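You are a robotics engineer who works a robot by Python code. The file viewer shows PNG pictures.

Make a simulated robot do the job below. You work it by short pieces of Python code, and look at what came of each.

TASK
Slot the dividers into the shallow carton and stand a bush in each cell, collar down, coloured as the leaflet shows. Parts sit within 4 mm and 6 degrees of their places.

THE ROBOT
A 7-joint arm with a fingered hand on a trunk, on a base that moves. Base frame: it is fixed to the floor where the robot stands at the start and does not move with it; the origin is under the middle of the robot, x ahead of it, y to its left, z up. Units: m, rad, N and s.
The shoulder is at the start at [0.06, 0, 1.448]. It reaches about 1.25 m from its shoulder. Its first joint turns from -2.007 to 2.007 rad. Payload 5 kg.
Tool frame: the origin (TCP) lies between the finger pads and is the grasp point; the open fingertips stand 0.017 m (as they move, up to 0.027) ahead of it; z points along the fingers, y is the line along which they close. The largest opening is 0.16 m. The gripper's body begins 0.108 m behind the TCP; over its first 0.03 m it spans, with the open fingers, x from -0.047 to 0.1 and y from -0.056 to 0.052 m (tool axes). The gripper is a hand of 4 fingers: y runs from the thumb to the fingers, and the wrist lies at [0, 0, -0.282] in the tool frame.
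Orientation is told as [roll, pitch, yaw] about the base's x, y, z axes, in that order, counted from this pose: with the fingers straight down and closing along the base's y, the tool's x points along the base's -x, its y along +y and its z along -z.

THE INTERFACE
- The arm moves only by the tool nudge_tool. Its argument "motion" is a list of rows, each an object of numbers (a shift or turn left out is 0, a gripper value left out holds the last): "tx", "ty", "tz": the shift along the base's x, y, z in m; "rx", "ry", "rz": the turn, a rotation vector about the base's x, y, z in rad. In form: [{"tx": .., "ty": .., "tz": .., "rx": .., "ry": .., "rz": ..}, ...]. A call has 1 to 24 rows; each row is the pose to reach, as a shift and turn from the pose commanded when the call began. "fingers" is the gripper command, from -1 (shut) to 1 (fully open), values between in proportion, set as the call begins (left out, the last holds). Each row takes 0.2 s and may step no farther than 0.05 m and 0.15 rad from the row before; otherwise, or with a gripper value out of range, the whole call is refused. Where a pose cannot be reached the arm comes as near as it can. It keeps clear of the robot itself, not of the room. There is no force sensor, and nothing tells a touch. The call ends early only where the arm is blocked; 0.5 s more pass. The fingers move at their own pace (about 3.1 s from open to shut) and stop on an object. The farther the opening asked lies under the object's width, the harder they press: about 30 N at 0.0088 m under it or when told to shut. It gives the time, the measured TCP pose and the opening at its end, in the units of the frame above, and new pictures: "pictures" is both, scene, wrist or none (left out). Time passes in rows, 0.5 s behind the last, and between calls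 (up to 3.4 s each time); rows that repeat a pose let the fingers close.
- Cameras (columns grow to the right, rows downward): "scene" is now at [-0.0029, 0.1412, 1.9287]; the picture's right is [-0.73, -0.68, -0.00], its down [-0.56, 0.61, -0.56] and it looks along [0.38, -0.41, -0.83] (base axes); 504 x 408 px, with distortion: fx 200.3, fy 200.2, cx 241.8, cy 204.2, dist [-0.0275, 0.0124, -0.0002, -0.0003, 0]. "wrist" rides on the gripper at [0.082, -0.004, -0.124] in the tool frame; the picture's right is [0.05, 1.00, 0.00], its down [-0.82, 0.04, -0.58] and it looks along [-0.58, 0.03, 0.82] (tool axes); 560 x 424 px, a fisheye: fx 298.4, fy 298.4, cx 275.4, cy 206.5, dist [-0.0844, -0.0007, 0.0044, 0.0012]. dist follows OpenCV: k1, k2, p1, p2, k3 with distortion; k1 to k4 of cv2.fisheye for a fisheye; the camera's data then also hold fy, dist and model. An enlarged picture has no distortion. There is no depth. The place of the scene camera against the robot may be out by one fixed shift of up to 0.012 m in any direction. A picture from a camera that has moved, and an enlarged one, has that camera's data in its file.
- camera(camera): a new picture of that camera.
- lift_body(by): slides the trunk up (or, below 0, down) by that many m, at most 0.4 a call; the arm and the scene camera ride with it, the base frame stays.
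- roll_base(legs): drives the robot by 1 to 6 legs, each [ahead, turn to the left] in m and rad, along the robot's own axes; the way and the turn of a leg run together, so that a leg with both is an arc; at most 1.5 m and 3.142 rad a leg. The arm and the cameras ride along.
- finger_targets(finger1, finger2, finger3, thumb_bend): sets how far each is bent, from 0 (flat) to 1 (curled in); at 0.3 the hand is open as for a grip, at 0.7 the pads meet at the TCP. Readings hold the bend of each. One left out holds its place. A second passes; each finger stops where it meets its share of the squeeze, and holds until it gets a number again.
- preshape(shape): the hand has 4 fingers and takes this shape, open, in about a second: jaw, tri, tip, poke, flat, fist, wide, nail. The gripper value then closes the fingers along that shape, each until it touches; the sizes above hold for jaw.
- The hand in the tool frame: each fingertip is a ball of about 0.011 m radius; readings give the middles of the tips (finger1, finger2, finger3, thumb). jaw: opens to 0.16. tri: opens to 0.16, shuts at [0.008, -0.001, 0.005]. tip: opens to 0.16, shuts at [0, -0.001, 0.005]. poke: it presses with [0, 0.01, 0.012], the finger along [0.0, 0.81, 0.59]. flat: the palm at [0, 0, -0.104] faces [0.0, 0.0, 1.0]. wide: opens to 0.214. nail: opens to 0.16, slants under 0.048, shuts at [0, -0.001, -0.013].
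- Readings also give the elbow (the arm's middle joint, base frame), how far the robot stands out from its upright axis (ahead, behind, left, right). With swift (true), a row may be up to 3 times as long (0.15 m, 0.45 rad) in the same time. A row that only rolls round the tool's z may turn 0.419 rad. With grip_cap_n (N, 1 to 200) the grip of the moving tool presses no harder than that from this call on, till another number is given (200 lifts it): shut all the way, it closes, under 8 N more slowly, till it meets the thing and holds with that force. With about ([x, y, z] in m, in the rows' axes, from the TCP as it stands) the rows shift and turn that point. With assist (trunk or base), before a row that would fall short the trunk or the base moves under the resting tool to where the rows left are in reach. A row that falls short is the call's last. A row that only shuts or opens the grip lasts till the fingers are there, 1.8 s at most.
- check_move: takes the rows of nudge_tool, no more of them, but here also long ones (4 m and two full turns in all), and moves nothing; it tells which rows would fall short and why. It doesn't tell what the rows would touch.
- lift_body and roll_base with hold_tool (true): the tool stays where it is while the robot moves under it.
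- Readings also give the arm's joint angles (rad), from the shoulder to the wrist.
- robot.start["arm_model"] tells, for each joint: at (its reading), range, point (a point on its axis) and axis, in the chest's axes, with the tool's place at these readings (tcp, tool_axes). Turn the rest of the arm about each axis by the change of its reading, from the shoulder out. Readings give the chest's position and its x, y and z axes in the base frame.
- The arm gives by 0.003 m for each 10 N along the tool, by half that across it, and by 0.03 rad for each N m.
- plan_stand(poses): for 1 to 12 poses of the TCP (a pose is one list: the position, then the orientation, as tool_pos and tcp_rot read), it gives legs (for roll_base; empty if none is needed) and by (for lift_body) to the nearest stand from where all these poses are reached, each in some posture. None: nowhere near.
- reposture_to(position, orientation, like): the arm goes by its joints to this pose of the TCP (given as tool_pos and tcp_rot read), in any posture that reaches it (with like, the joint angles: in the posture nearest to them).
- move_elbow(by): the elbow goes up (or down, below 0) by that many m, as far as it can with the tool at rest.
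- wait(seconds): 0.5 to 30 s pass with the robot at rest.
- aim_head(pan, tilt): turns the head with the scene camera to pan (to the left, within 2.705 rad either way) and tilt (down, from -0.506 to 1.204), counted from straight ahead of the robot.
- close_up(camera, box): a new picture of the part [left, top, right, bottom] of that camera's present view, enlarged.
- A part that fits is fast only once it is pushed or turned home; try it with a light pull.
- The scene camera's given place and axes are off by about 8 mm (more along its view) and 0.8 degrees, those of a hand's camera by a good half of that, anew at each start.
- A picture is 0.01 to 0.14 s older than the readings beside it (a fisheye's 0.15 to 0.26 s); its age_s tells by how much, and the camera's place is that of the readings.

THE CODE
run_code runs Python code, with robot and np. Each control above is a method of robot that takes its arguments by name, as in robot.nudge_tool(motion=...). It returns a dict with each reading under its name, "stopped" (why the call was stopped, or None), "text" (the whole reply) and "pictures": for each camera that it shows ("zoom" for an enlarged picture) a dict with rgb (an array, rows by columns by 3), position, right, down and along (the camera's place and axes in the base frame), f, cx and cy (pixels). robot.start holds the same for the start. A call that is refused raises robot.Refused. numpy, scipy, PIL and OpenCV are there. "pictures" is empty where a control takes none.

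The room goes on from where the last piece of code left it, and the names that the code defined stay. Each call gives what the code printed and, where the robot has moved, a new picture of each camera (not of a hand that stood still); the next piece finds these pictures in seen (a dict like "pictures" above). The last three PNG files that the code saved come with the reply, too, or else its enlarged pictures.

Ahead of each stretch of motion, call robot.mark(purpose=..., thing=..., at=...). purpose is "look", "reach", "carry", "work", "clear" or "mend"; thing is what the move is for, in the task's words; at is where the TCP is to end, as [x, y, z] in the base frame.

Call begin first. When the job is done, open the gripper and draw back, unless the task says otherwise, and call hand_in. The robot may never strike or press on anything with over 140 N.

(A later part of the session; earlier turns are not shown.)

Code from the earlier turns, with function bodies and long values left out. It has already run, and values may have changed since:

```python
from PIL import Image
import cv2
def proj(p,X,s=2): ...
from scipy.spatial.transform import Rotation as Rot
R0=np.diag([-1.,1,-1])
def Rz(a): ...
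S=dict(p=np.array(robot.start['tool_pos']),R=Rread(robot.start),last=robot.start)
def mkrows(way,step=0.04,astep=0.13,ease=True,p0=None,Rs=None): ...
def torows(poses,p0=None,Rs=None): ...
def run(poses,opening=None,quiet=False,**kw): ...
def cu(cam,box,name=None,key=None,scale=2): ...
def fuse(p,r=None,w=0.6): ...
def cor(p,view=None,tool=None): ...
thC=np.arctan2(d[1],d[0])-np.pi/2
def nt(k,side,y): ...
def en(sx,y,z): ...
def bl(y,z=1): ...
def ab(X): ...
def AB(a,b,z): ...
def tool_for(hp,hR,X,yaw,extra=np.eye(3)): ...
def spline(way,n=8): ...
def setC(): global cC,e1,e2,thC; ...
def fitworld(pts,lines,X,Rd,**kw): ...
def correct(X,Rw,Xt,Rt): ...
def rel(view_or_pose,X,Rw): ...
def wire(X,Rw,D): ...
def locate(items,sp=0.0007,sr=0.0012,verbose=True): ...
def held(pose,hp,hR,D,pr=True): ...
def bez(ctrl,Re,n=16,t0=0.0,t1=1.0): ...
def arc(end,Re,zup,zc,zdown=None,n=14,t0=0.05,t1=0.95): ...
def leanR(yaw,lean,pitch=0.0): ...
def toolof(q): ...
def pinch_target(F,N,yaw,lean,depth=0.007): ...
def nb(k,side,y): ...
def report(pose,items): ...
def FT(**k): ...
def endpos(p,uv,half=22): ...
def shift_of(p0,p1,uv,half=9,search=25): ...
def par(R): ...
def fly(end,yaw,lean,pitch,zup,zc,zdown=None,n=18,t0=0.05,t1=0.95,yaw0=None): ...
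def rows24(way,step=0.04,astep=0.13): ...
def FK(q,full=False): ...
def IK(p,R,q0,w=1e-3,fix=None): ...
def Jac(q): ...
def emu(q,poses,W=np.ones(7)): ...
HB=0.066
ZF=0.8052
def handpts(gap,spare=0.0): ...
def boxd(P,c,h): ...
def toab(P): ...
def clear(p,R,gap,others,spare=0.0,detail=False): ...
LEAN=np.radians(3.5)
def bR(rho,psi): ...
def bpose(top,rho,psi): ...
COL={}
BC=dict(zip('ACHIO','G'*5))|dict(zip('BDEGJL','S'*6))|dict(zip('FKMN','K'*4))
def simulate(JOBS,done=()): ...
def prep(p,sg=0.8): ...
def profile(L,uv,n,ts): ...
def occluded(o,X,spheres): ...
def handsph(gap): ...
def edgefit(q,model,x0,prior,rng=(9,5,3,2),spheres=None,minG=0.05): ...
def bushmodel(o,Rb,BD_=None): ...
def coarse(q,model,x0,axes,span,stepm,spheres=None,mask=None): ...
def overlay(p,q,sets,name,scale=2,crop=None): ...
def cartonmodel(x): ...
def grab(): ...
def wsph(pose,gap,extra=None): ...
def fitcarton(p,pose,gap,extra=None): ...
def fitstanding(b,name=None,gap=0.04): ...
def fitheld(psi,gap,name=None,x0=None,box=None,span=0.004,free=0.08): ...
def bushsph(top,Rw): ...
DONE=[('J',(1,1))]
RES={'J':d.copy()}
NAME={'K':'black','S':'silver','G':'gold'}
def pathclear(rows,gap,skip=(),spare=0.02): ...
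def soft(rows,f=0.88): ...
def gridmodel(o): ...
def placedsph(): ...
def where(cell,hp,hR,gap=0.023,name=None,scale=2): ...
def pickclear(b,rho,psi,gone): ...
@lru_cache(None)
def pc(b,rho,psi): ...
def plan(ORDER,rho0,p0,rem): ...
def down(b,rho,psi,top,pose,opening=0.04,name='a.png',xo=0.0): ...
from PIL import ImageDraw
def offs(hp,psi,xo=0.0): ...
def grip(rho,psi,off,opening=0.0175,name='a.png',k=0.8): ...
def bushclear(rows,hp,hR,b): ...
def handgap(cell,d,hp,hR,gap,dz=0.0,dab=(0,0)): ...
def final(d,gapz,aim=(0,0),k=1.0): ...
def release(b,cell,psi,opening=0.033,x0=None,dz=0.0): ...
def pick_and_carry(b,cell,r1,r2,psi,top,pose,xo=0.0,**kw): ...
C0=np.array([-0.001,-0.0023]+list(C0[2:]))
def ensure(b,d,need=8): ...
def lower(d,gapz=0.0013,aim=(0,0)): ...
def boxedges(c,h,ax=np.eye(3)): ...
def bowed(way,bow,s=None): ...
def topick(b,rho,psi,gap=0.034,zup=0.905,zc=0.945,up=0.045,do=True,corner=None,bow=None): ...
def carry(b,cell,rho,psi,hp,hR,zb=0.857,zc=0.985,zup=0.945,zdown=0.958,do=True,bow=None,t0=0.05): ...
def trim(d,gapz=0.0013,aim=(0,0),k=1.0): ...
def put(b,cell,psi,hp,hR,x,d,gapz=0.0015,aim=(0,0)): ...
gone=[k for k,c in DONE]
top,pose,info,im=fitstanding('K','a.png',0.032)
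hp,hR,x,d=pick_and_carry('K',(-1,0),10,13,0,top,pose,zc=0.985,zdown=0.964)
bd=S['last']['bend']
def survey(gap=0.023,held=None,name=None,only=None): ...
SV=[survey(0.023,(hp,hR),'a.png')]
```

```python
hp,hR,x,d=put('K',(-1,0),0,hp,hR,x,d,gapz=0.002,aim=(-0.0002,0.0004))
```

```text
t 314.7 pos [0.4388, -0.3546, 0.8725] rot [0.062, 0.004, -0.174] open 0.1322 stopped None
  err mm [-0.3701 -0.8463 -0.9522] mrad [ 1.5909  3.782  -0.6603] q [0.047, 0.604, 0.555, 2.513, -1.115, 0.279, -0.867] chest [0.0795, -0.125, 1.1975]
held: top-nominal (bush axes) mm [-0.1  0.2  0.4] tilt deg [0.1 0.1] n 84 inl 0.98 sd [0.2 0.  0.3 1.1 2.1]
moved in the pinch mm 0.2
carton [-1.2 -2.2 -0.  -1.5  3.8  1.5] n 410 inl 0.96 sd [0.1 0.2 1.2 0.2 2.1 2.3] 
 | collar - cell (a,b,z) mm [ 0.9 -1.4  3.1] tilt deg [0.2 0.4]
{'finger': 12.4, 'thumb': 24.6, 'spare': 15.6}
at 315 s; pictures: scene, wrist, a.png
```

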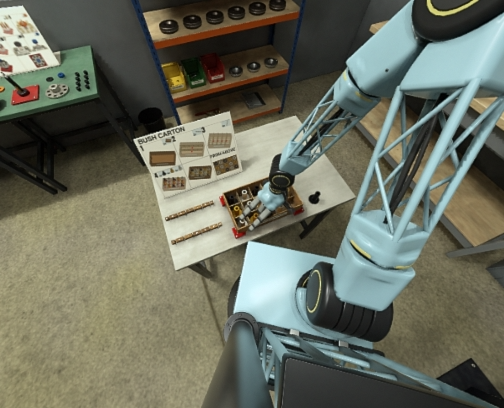

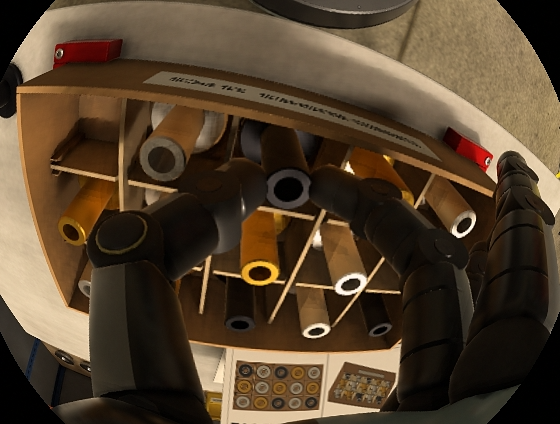

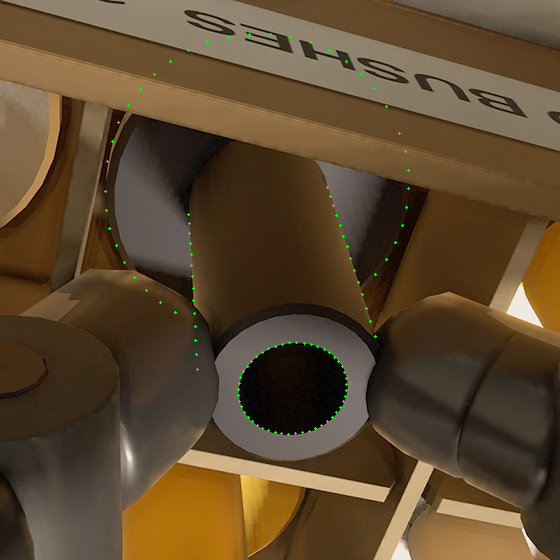

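```python
def release(b,cell,psi,opening=0.033,x0=None,dz=0.0,dab=(0,0)):
    robot.mark(purpose='clear',thing=NAME[BC[b]]+' bush',at=[float(v) for v in S['p']+[0,0,0.05]])
    r=run([(S['p']+Rz(thC)@np.array([dab[0],dab[1],-dz]),S['R'])]*(3 if dz else 1),opening=opening); print(r['bend'],r['fingertips'])
    hp,hR,x,im=fitheld(psi,opening+0.002,'b.png',x0=x0,span=0.002,free=0.006)
    X,Rw,cen,d=where(cell,hp,hR,opening+0.002)
    DONE.append((b,cell)); RES[b]=d.copy(); return d
d=release('K',(-1,0),0,0.032,x0=x,dz=0.001,dab=(-0.0005,0.0009))
assert np.hypot(*d[:2])<0.0028 and abs(d[2])<0.0025
gone=[k for k,c in DONE]; print([(r1,round(pickclear('N',r1,28,gone)[0]*1000),pickclear('N',r1,28,gone)[1]) for r1 in (45,50,55,60,65,70)])
rows=topick('N',62,28,zup=0.912,zc=0.96,do=False); print(robot.check_move(motion=torows(rows))['text'])
```

```text
t 315.8 pos [0.4387, -0.352, 0.8717] rot [0.06, 0.004, -0.176] open 0.0296 stopped None
  err mm [-0.3603  0.7301 -0.7522] mrad [-0.3749  4.128  -2.6563] q [0.037, 0.604, 0.546, 2.515, -1.122, 0.274, -0.855] chest [0.0795, -0.125, 1.1975]
[0.04, 0.64, 0.03, 0.62] [[0.0298, 0.1218, -0.0107], [0.0001, 0.0229, 0.0058], [-0.0297, 0.122, -0.0122], [-0.0001, -0.0271, 0.0032]]
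held: top-nominal (bush axes) mm [-0.2 -0.3  0.6] tilt deg [-0.1 -0.4] n 94 inl 0.94 sd [0.2 0.  0.2 1.1 2.2]
carton [-1.5 -1.3 -0.1 -0.7  4.9  1.9] n 427 inl 0.94 sd [0.1 0.2 1.2 0.2 2.1 2.2] 
 | collar - cell (a,b,z) mm [ 1.  -0.9  1.5] tilt deg [-0.3  0.2]
[(45, -5, 'wall'), (50, 2, 'wall'), (55, 6, 'wall'), (60, 12, 'wall'), (65, 18, 'wall'), (70, 23, 'wall')]
12 rows; clear {'wall': 17.5, 'div': 28.6, 'leaf': 266.3, 'gus': 306.9, 'bush': 11.3} q end [ 0.4   0.72  0.72  2.3  -1.29  0.99 -1.9 ] max|q7| 1.92 min q4 2.29
every row is in reach
fingertips at the last pose, as now bent (base frame): [[0.244, -0.502, 0.94], [0.319, -0.565, 0.905], [0.284, -0.467, 0.912], [0.352, -0.603, 0.905]]
at 316 s; pictures: scene, wrist, b.png
```

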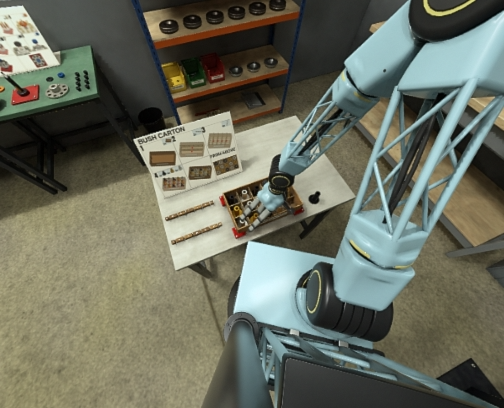

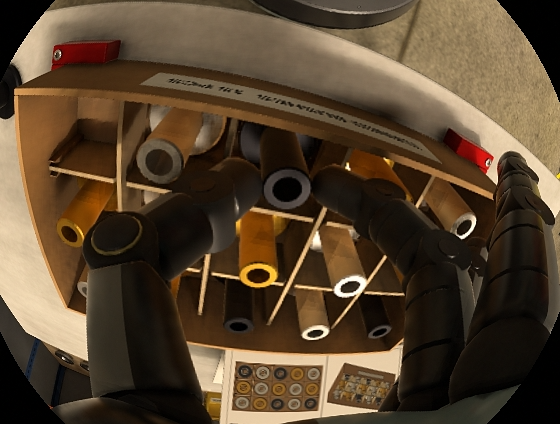

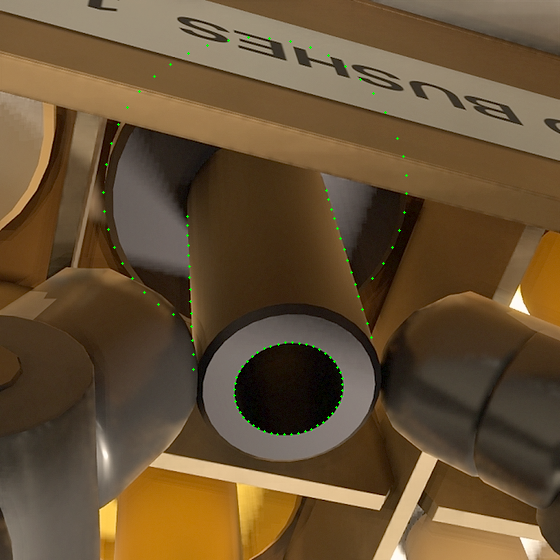

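```python
r=topick('N',64,28,zup=0.912,zc=0.96)
top,pose,info,im=fitstanding('N','a.png',0.032)
```

```text
12 rows; clear {'wall': 17.7, 'div': 29.1, 'leaf': 266.4, 'gus': 307.1, 'bush': 11.7} q end [ 0.4   0.72  0.72  2.31 -1.32  0.98 -1.91] max|q7| 1.93 min q4 2.3
t 318.6 pos [0.336, -0.5815, 0.9107] rot [0.064, 0.487, 0.747] open 0.0307 stopped None
  err mm [ 0.7003 -1.3469  0.1316] mrad [2.5249 1.0826 0.1945] q [0.36, 0.7, 0.672, 2.307, -1.297, 0.946, -1.929] chest [0.0801, -0.1264, 1.1968]
N seen minus stored mm [0.5 1.6 1.2] n 85 inl 0.99
at 319 s; pictures: scene, wrist, a.png
```

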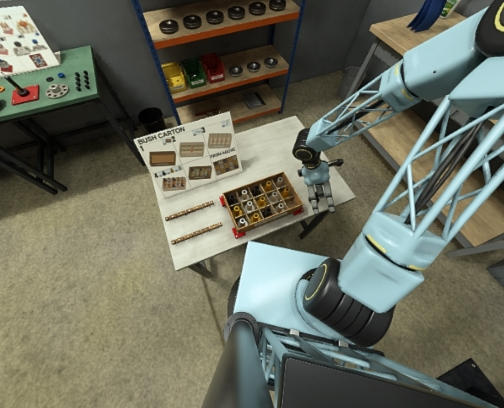

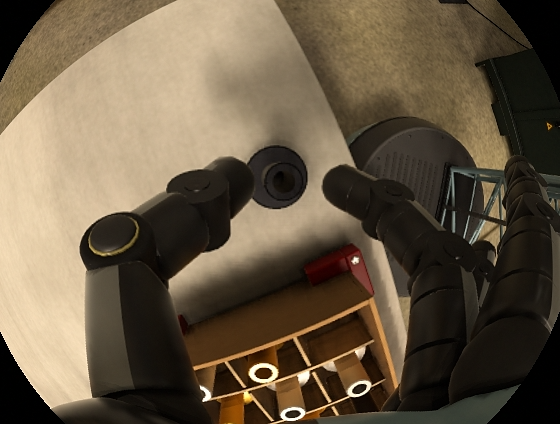

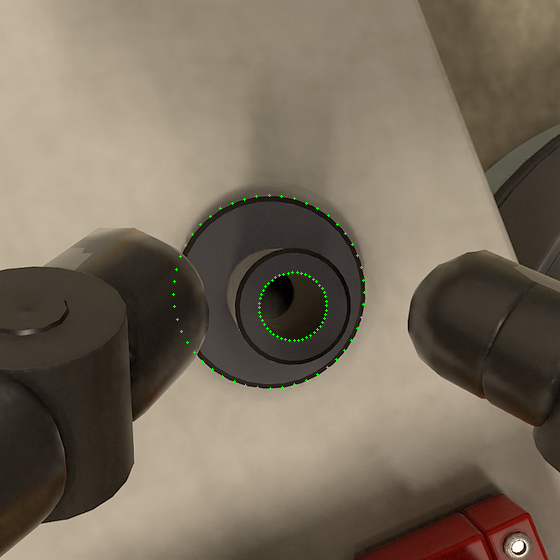

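```python
hp,hR,x,d=pick_and_carry('N',(-1,-2),64,45,28,top,pose,xo=0.0022,zc=0.985,zdown=0.968)
bd=S['last']['bend']
for sp in (0.0,max(bd[0],bd[2])): print(sp,pathclear([(S['p']-Rz(thC)@d+[0,0,0.002],S['R'])],0.027,('N',),sp))
```

```text
t 319.6 pos [0.3376, -0.5776, 0.8671] rot [0.064, 0.488, 0.746] open 0.0385 stopped None
  err mm [ 1.3368 -1.9383 -0.7668] mrad [ 4.3342  2.3319 -0.4647] q [0.307, 0.787, 0.613, 2.299, -1.388, 0.929, -1.829] chest [0.08, -0.1264, 1.1968]
held: top-nominal (bush axes) mm [2.1 1.7 1.9] tilt deg [ 0.1 -0.1] n 81 inl 1.0 sd [0.1 0.  0.2 1.3 1. ]
t 320.9 pos [0.3358, -0.5774, 0.8663] rot [0.063, 0.488, 0.745] open 0.0214 stopped None
  err mm [ 0.3568 -2.8406 -1.2458] mrad [ 3.686   1.7315 -0.9953] q [0.307, 0.789, 0.611, 2.3, -1.391, 0.927, -1.824] chest [0.08, -0.1264, 1.1967]
[0.11, 0.66, 0.1, 0.64]
t 321.8 tips [[0.0295, 0.125, -0.0147], [-0.0001, 0.0195, 0.0048], [-0.0296, 0.1194, -0.0104], [0.0001, -0.0224, 0.0035]] [0.01, 0.66, 0.05, 0.65] None
tips apart 0.0419
held: top-nominal (bush axes) mm [ 2.2  0.3 -0.9] tilt deg [ 0.2 -0.5] n 75 inl 1.0 sd [0.2 0.  0.3 1.6 1.1]
10 rows; hand {'wall': 31.5, 'div': 55.0, 'leaf': 244.2, 'gus': 280.1, 'bush': 42.2} collar (20.1, 7.5) q end [ 0.17  0.71  0.73  2.27 -0.97  1.03 -1.63] max|q7| 2.01
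t 324.1 pos [0.3991, -0.4644, 0.9196] rot [0.061, 0.49, 0.413] open 0.1367 stopped None
  err mm [ 0.1245 -0.3581 -0.9383] mrad [-0.8924  1.8808 -0.7877] q [0.168, 0.721, 0.735, 2.267, -0.976, 1.031, -1.62] chest [0.0799, -0.1262, 1.1969]
[0.01, 0.66, 0.05, 0.65]
held: top-nominal (bush axes) mm [ 2.4  0.2 -0.9] tilt deg [ 0.1 -0.8] n 74 inl 0.95 sd [0.2 0.  0.3 1.8 1.2]
carton [-0.6 -2.  -6.2 -1.5  0.6 -6.7] n 312 inl 0.99 sd [0.2 0.2 1.6 0.3 3.8 4.6] 
 | collar - cell (a,b,z) mm [ 5.4  2.6 53. ] tilt deg [-0.2 -0.3]
0.0 {'wall': np.float64(-1.2), 'div': np.float64(3.9), 'leaf': np.float64(224.3), 'gus': np.float64(269.3), 'bush': np.float64(8.2)}
0.05 {'wall': np.float64(-1.2), 'div': np.float64(3.9), 'leaf': np.float64(224.3), 'gus': np.float64(269.3), 'bush': np.float64(8.2)}
at 324 s; pictures: scene, wrist, b.png, a.png
```

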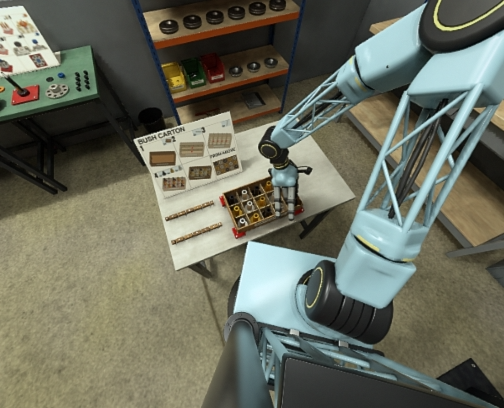

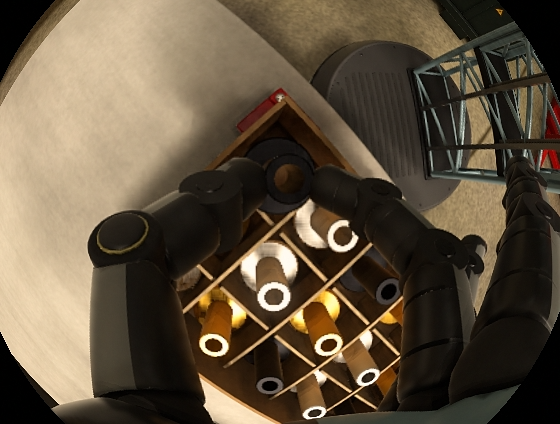

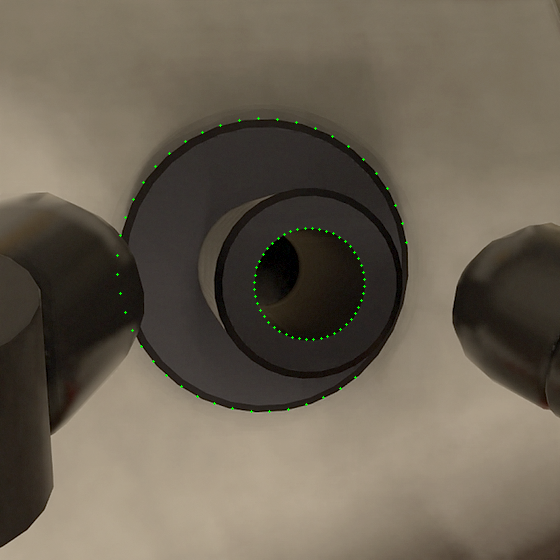

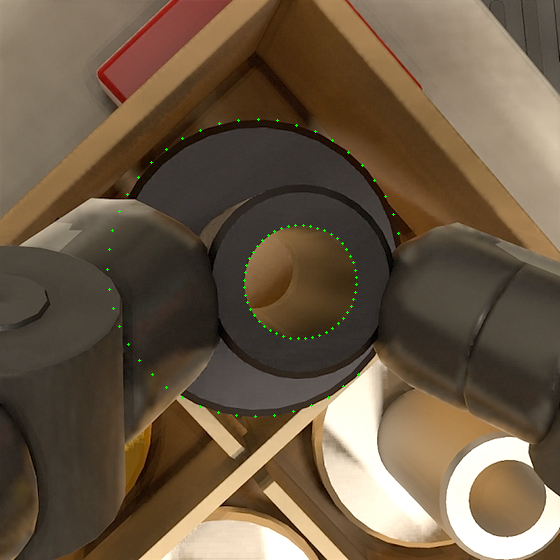

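```python
SV.append(survey(0.023,(hp,hR),'b.png'))
r=lower(d,gapz=0.017,aim=(0.0002,0.0004))
hp,hR,x,im=fitheld(28,0.023,'a.png',x0=x,span=0.001)
X,Rw,cen,d=where((-1,-2),hp,hR); print(handgap((-1,-2),d,hp,hR,0.023))
for z in (0.004,0.003,0.002): print(z,handgap((-1,-2),np.r_[0.001,0.001,z],hp,hR,0.023),handgap((-1,-2),np.r_[0.001,0.001,z],hp,hR,0.028))
```

```text
carton [-0.6 -2.  -6.2 -1.5  0.4 -6.7] n 313 inl 0.99
F (1, 0) K off mm [1.5 0.5] |1.6| n 80 inl 1.0 at release [ 1.2 -0.3]
G (0, 1) S off mm [1.1 1.6] |2.0| n 80 inl 0.99 at release [0.6 0. ]
I (1, -1) G off mm [1.8 0.1] |1.8| n 80 inl 0.95 at release [ 2.2 -0.6]
E (0, -1) S off mm [ 1.3 -0.4] |1.3| n 80 inl 0.6 at release [ 2.2 -0.6]
H (0, 0) G off mm [0.9 0.9] |1.3| n 80 inl 0.95 at release [0.6 0.1]
L (-1, -1) S off mm [ 0.  -0.2] |0.2| n 50 inl 0.72 at release [ 1.2 -2.2]
t 325.6 pos [0.3931, -0.4668, 0.8815] rot [0.061, 0.491, 0.414] open 0.1367 stopped None
  err mm [-0.1893 -2.7343 -3.0337] mrad [-1.2955  2.7959  0.2123] q [0.134, 0.787, 0.675, 2.269, -1.051, 0.988, -1.559] chest [0.0801, -0.1263, 1.1968]
held: top-nominal (bush axes) mm [ 2.4  0.2 -0.9] tilt deg [ 0.1 -0.8] n 74 inl 0.96 sd [0.2 0.  0.3 1.8 1.1]
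carton [-0.7 -2.5  0.1 -1.6  0.8 -1.9] n 212 inl 0.99 sd [0.2 0.2 2.2 0.4 4.  4.9] 
 | collar - cell (a,b,z) mm [-0.8 -0.4 14.7] tilt deg [-0.4 -0.4]
{'finger': 5.7, 'thumb': 3.4, 'spare': 13.4}
0.004 {'finger': 3.5, 'thumb': 3.5, 'spare': 4.7} {'finger': 2.5, 'thumb': 2.2, 'spare': 4.7}
0.003 {'finger': 2.9, 'thumb': 2.9, 'spare': 4.2} {'finger': 1.8, 'thumb': 1.6, 'spare': 4.2}
0.002 {'finger': 2.3, 'thumb': 2.3, 'spare': 3.7} {'finger': 1.2, 'thumb': 1.0, 'spare': 3.7}
at 326 s; pictures: scene, wrist, b.png, a.png
```

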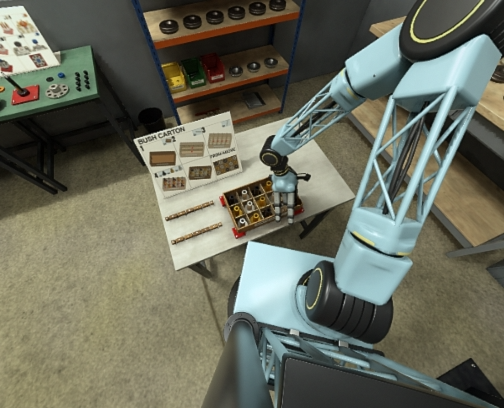

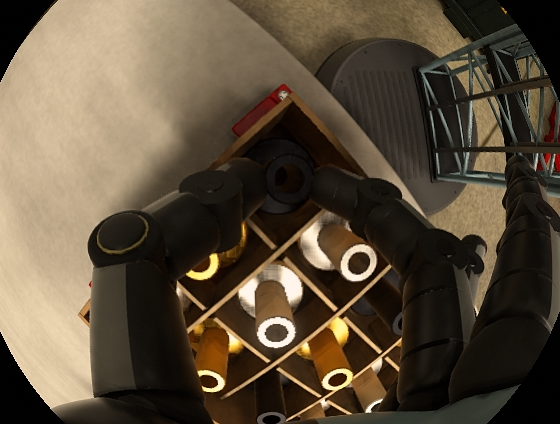

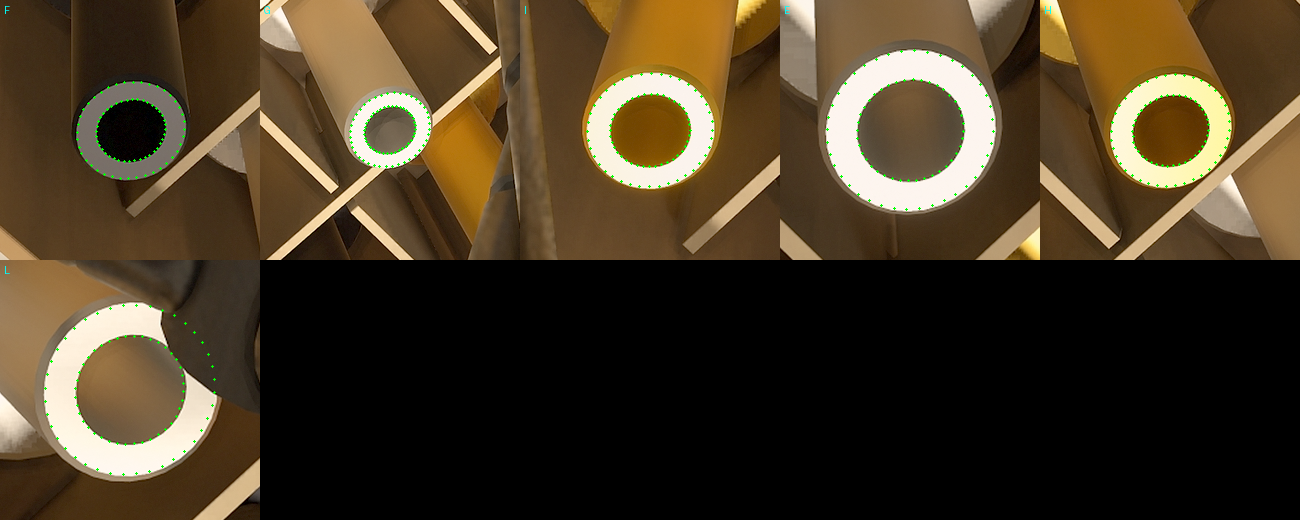

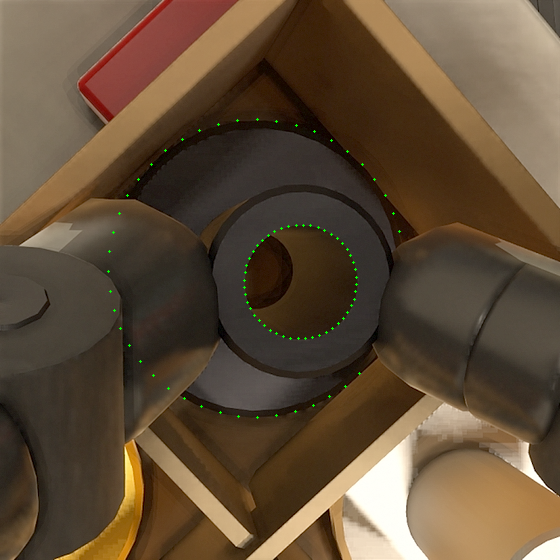

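```python
r=run(final(d,0.003,(0.0006,0.0009)))
hp,hR,x,im=fitheld(28,0.023,'a.png',x0=x,span=0.001)
X,Rw,cen,d=where((-1,-2),hp,hR); g_=handgap((-1,-2),d,hp,hR,0.028); print(handgap((-1,-2),d,hp,hR,0.023),g_)
```

```text
t 326.6 pos [0.3955, -0.4638, 0.87] rot [0.062, 0.49, 0.412] open 0.1367 stopped None
  err mm [ 0.389  -0.3968 -2.8385] mrad [-0.0828  2.2355 -2.2574] q [0.119, 0.81, 0.661, 2.264, -1.068, 0.979, -1.539] chest [0.08, -0.1262, 1.1968]
held: top-nominal (bush axes) mm [ 2.4  0.2 -1. ] tilt deg [ 0. -1.] n 74 inl 0.95 sd [0.2 0.  0.3 2.2 1.2]
carton [-1.  -1.7 -2.6 -0.4  0.8 -3.8] n 201 inl 0.99 sd [0.2 0.2 2.3 0.4 4.  4.8] 
 | collar - cell (a,b,z) mm [0.9 1.9 2.5] tilt deg [-0.4 -0.6]
{'finger': 2.4, 'thumb': 3.1, 'spare': 4.1} {'finger': 1.3, 'thumb': 1.8, 'spare': 4.1}
at 327 s; pictures: scene, wrist, a.png
```

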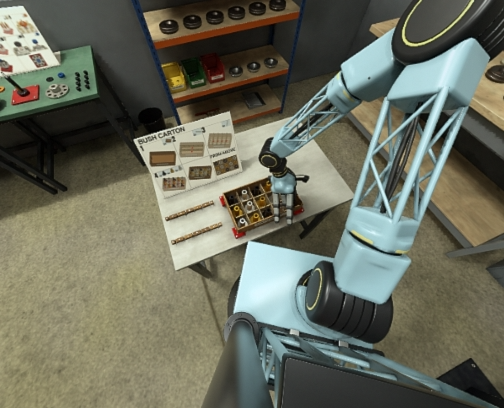

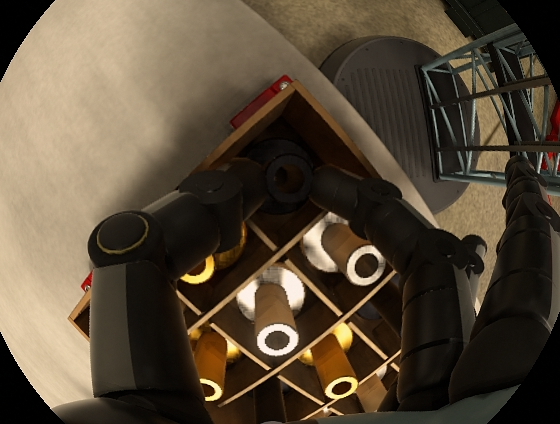

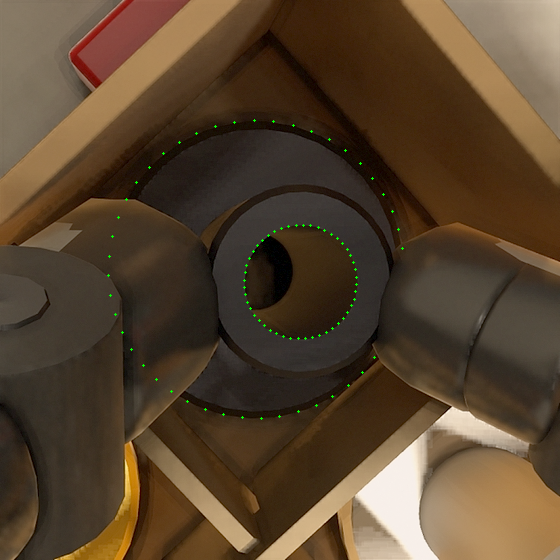

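```python
d=release('N',(-1,-2),28,0.0268,x0=x,dz=0.0003,dab=(0,-0.0005))
```

```text
t 328.1 pos [0.3947, -0.4657, 0.8697] rot [0.064, 0.491, 0.414] open 0.027 stopped None
  err mm [-0.2161 -1.8364 -2.8385] mrad [ 1.1287  3.8608 -1.1981] q [0.119, 0.81, 0.66, 2.262, -1.066, 0.979, -1.541] chest [0.0801, -0.1263, 1.1968]
[0.02, 0.65, 0.07, 0.63] [[0.0298, 0.1236, -0.0146], [0.0003, 0.0207, 0.0048], [-0.0301, 0.1172, -0.0079], [-0.0003, -0.0246, 0.0044]]
held: top-nominal (bush axes) mm [2.3 0.2 0.4] tilt deg [-0.  -0.1] n 74 inl 1.0 sd [0.2 0.  0.3 1.9 1.1]
carton [-0.7 -2.4 -1.5 -0.9  1.  -2.7] n 199 inl 0.99 sd [0.2 0.2 2.2 0.4 4.  4.8] 
 | collar - cell (a,b,z) mm [0.2 0.6 0.8] tilt deg [0.2 0. ]
at 328 s; pictures: scene, wrist, b.png
```

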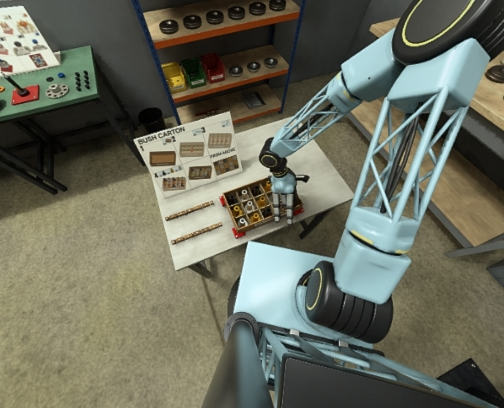

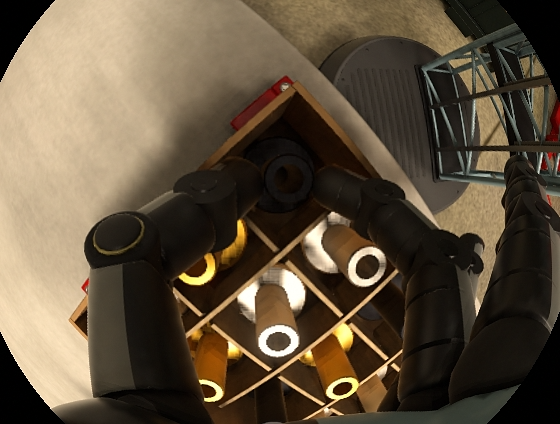

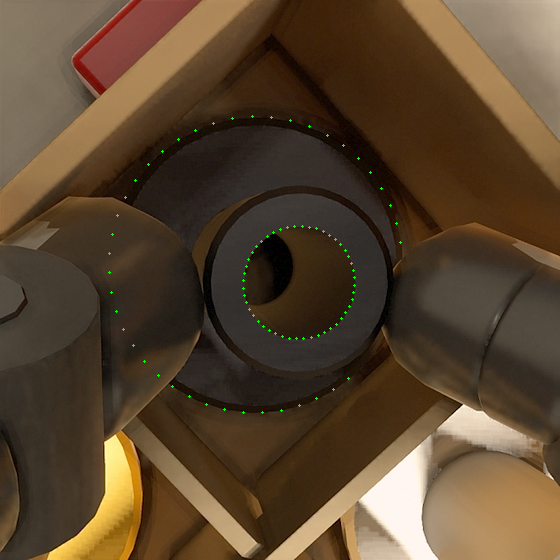

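```python
end=AB(-0.005,-0.04,1.06)
robot.mark(purpose='clear',thing='carton with dividers and bushes',at=[float(v) for v in end])
inw=Rz(thC)@np.array([1,1,0])/2**0.5; k0=S['p'].copy()
r=run([(k0+inw*0.0015+[0,0,0.002],S['R']),(k0+inw*0.004+[0,0,0.012],S['R']),(k0+inw*0.006+[0,0,0.034],S['R']),(k0+inw*0.009+[0,0,0.062],S['R'])],0.030)
rows=soft(mkrows(fly(end,thC+np.radians(55),LEAN*np.cos(np.radians(28)),np.radians(28),0,1.03,None),0.02,0.08))
print({k:float(v) for k,v in pathclear(rows,0.16).items()},len(rows),np.round(emu(S['last']['joint angles'],rows)[-1],2))
t=robot.check_move(motion=torows(rows))['text']; print(t); assert 'every row is in reach' in t
r=run(rows,0.16); S['yaw']=thC+np.radians(55); print(r['bend'],r['fingertips'])
```

```text
t 329.3 pos [0.4042, -0.4643, 0.9366] rot [0.061, 0.489, 0.416] open 0.03 stopped None
  err mm [ 0.9432 -3.8178  2.0615] mrad [-0.4921  0.9643  2.2123] q [0.178, 0.691, 0.761, 2.264, -0.941, 1.051, -1.646] chest [0.0805, -0.1272, 1.1963]
{'wall': 51.0, 'div': 79.4, 'leaf': 241.4, 'gus': 283.1, 'bush': 66.1} 11 [ 0.15  0.52  0.97  2.17 -0.74  1.25 -1.85]
every row is in reach
fingertips at the last pose, as now bent (base frame): [[0.396, -0.319, 1.093], [0.462, -0.392, 1.055], [0.44, -0.292, 1.062], [0.491, -0.437, 1.054]]
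t 331.9 pos [0.4778, -0.4118, 1.0576] rot [0.058, 0.489, 0.584] open 0.159 stopped None
  err mm [ 0.5936 -0.8521 -2.4   ] mrad [-2.8562 -0.5991 -2.9128] q [0.141, 0.529, 0.96, 2.168, -0.75, 1.244, -1.84] chest [0.0803, -0.1267, 1.1966]
[0.02, 0.3, 0.03, 0.31] [[0.0298, 0.1236, -0.0146], [0.0001, 0.0911, 0.0056], [-0.0303, 0.1227, -0.0128], [-0.0004, -0.0914, 0.0039]]
at 332 s; pictures: scene, wrist
```

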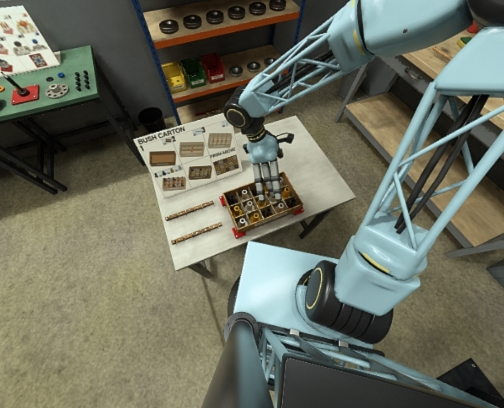

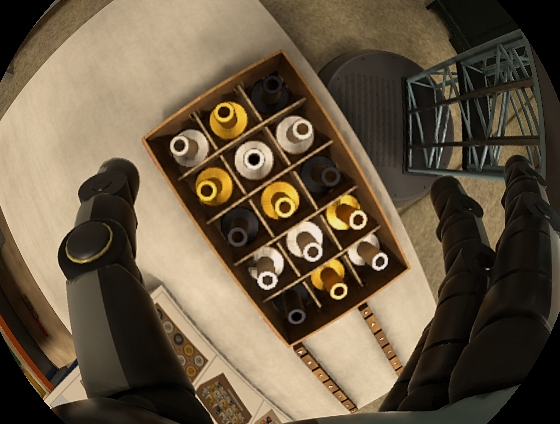

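```python
SV.append(survey(0.16,None,'a.png'))
pr=grab(); pose=fuse(pr); p=cu('wrist',[125,40,435,350]); q=cor(p,tool=pose)
# view squared up to the carton: far side up, label side down
s=3600; A_,B_=np.meshgrid(np.arange(0.125,-0.125,-1/s),np.arange(0.19,-0.19,-1/s),indexing='ij')
P=AB(0,0,0.849)+np.stack([A_.ravel(),B_.ravel(),0*A_.ravel()],1)@Rz(thC).T; uv=proj(q,P,1).astype(np.float32)
img=cv2.remap(((p['rgb']/255.)**0.7*255).astype('uint8'),uv[:,0].reshape(A_.shape),uv[:,1].reshape(A_.shape),cv2.INTER_CUBIC); Image.fromarray(img).save('b.png')
p=cu('scene',[205,160,315,250],'c.png')
print({c:BC[b]==COL[c] for b,c in DONE},len(set(c for b,c in DONE)))
```

```text
carton [-0.4 -1.7 -2.8 -1.2  1.2 -1.6] n 685 inl 0.94
J (1, 1) S off mm [2.  1.5] |2.5| n 80 inl 1.0 at release [ 1.9 -0.8]
F (1, 0) K off mm [1.3 0.6] |1.4| n 80 inl 1.0 at release [ 1.2 -0.3]
G (0, 1) S off mm [1.2 1.5] |1.9| n 80 inl 1.0 at release [0.6 0. ]
D (1, -2) S off mm [0.2 1.9] |1.9| n 80 inl 1.0 at release [0.2 1.3]
I (1, -1) G off mm [1.4 0.2] |1.4| n 80 inl 1.0 at release [ 2.2 -0.6]
E (0, -1) S off mm [ 0.7 -0. ] |0.7| n 80 inl 1.0 at release [ 2.2 -0.6]
H (0, 0) G off mm [0.7 1.2] |1.4| n 80 inl 0.97 at release [0.6 0.1]
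M (1, 2) K off mm [-0.4  2.5] |2.5| n 80 inl 1.0 at release [-0.5  0.2]
A (0, 2) G off mm [-0.1  3.2] |3.2| n 80 inl 1.0 at release [0.3 1.2]
C (0, -2) G off mm [ 0.3 -1. ] |1.0| n 80 inl 0.97 at release [ 0.7 -1.4]
B (-1, 2) S off mm [-1.6  1.5] |2.2| n 80 inl 1.0 at release [-0.5 -0.3]
L (-1, -1) S off mm [-0.6  0.3] |0.7| n 80 inl 1.0 at release [ 1.2 -2.2]
O (-1, 1) G off mm [-2.  -0.5] |2.0| n 80 inl 0.99 at release [-0.1 -1.2]
K (-1, 0) K off mm [ 0.4 -0.1] |0.4| n 80 inl 1.0 at release [ 1.  -0.9]
N (-1, -2) K off mm [-0.2  0.3] |0.4| n 80 inl 0.96 at release [0.2 0.6]
{(1, 1): True, (1, 0): True, (0, 1): True, (1, -2): True, (1, -1): True, (0, -1): True, (0, 0): True, (1, 2): True, (0, 2): True, (0, -2): True, (-1, 2): True, (-1, -1): True, (-1, 1): True, (-1, 0): True, (-1, -2): True} 15
at 332 s; pictures: a.png, b.png, c.png
```

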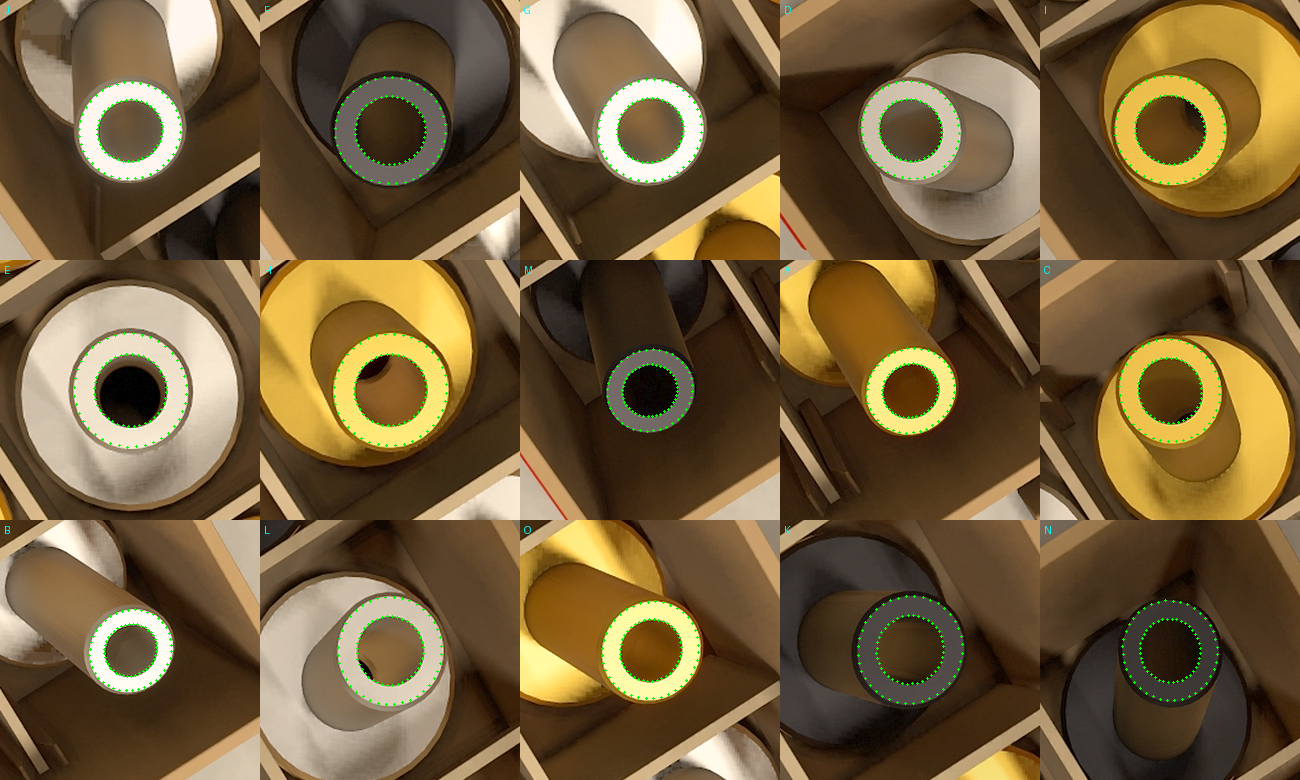

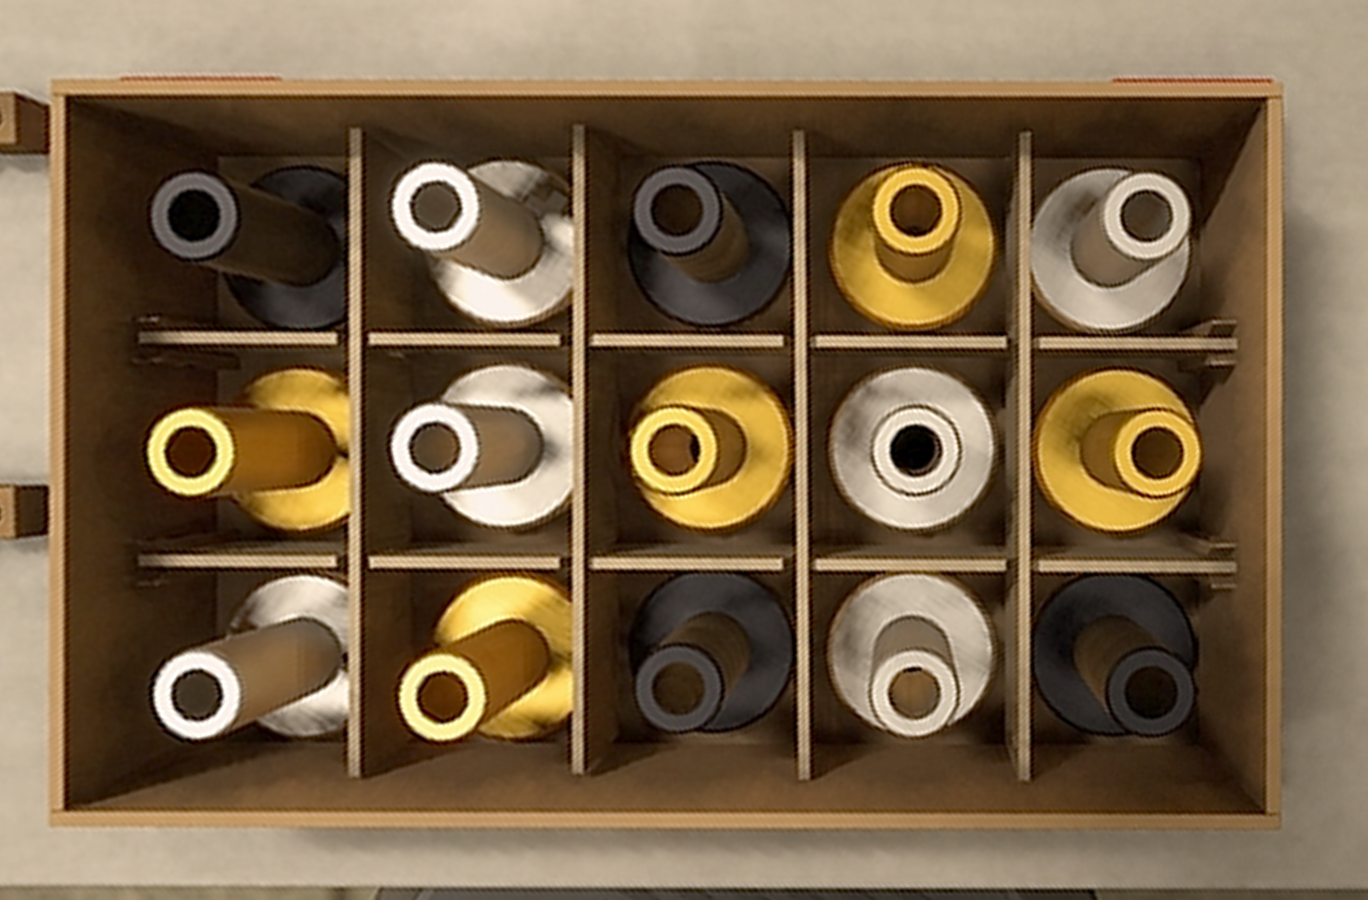

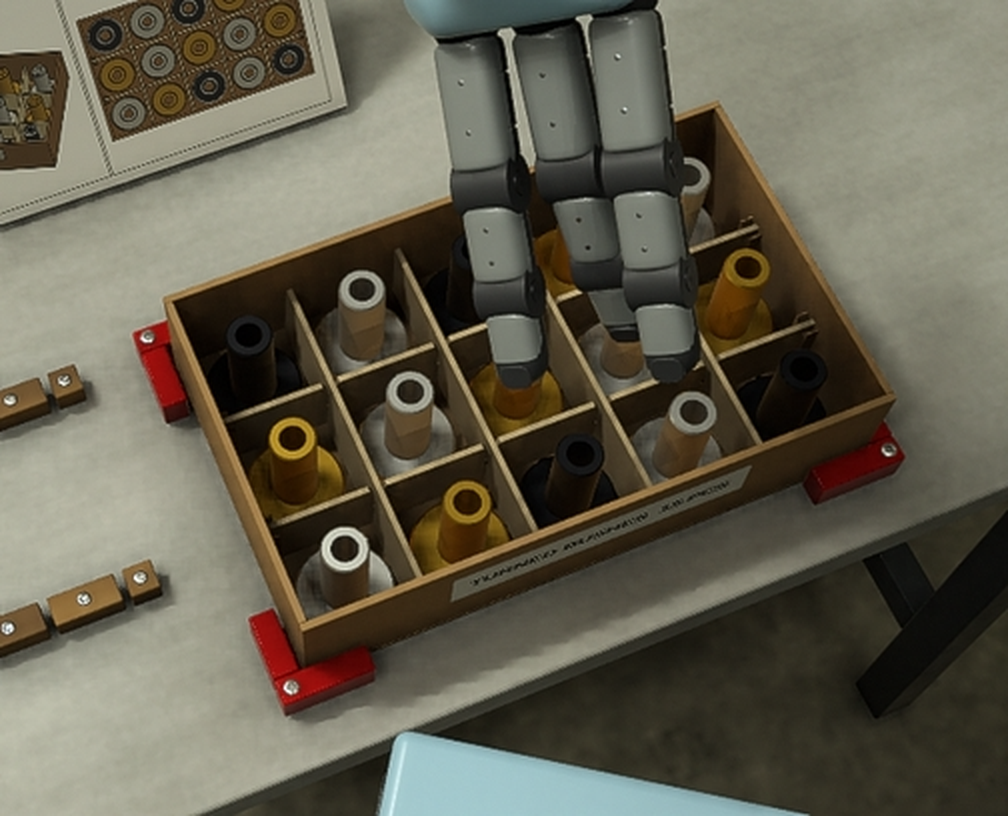

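Request:
hand_in()

```text
Handed in.
```

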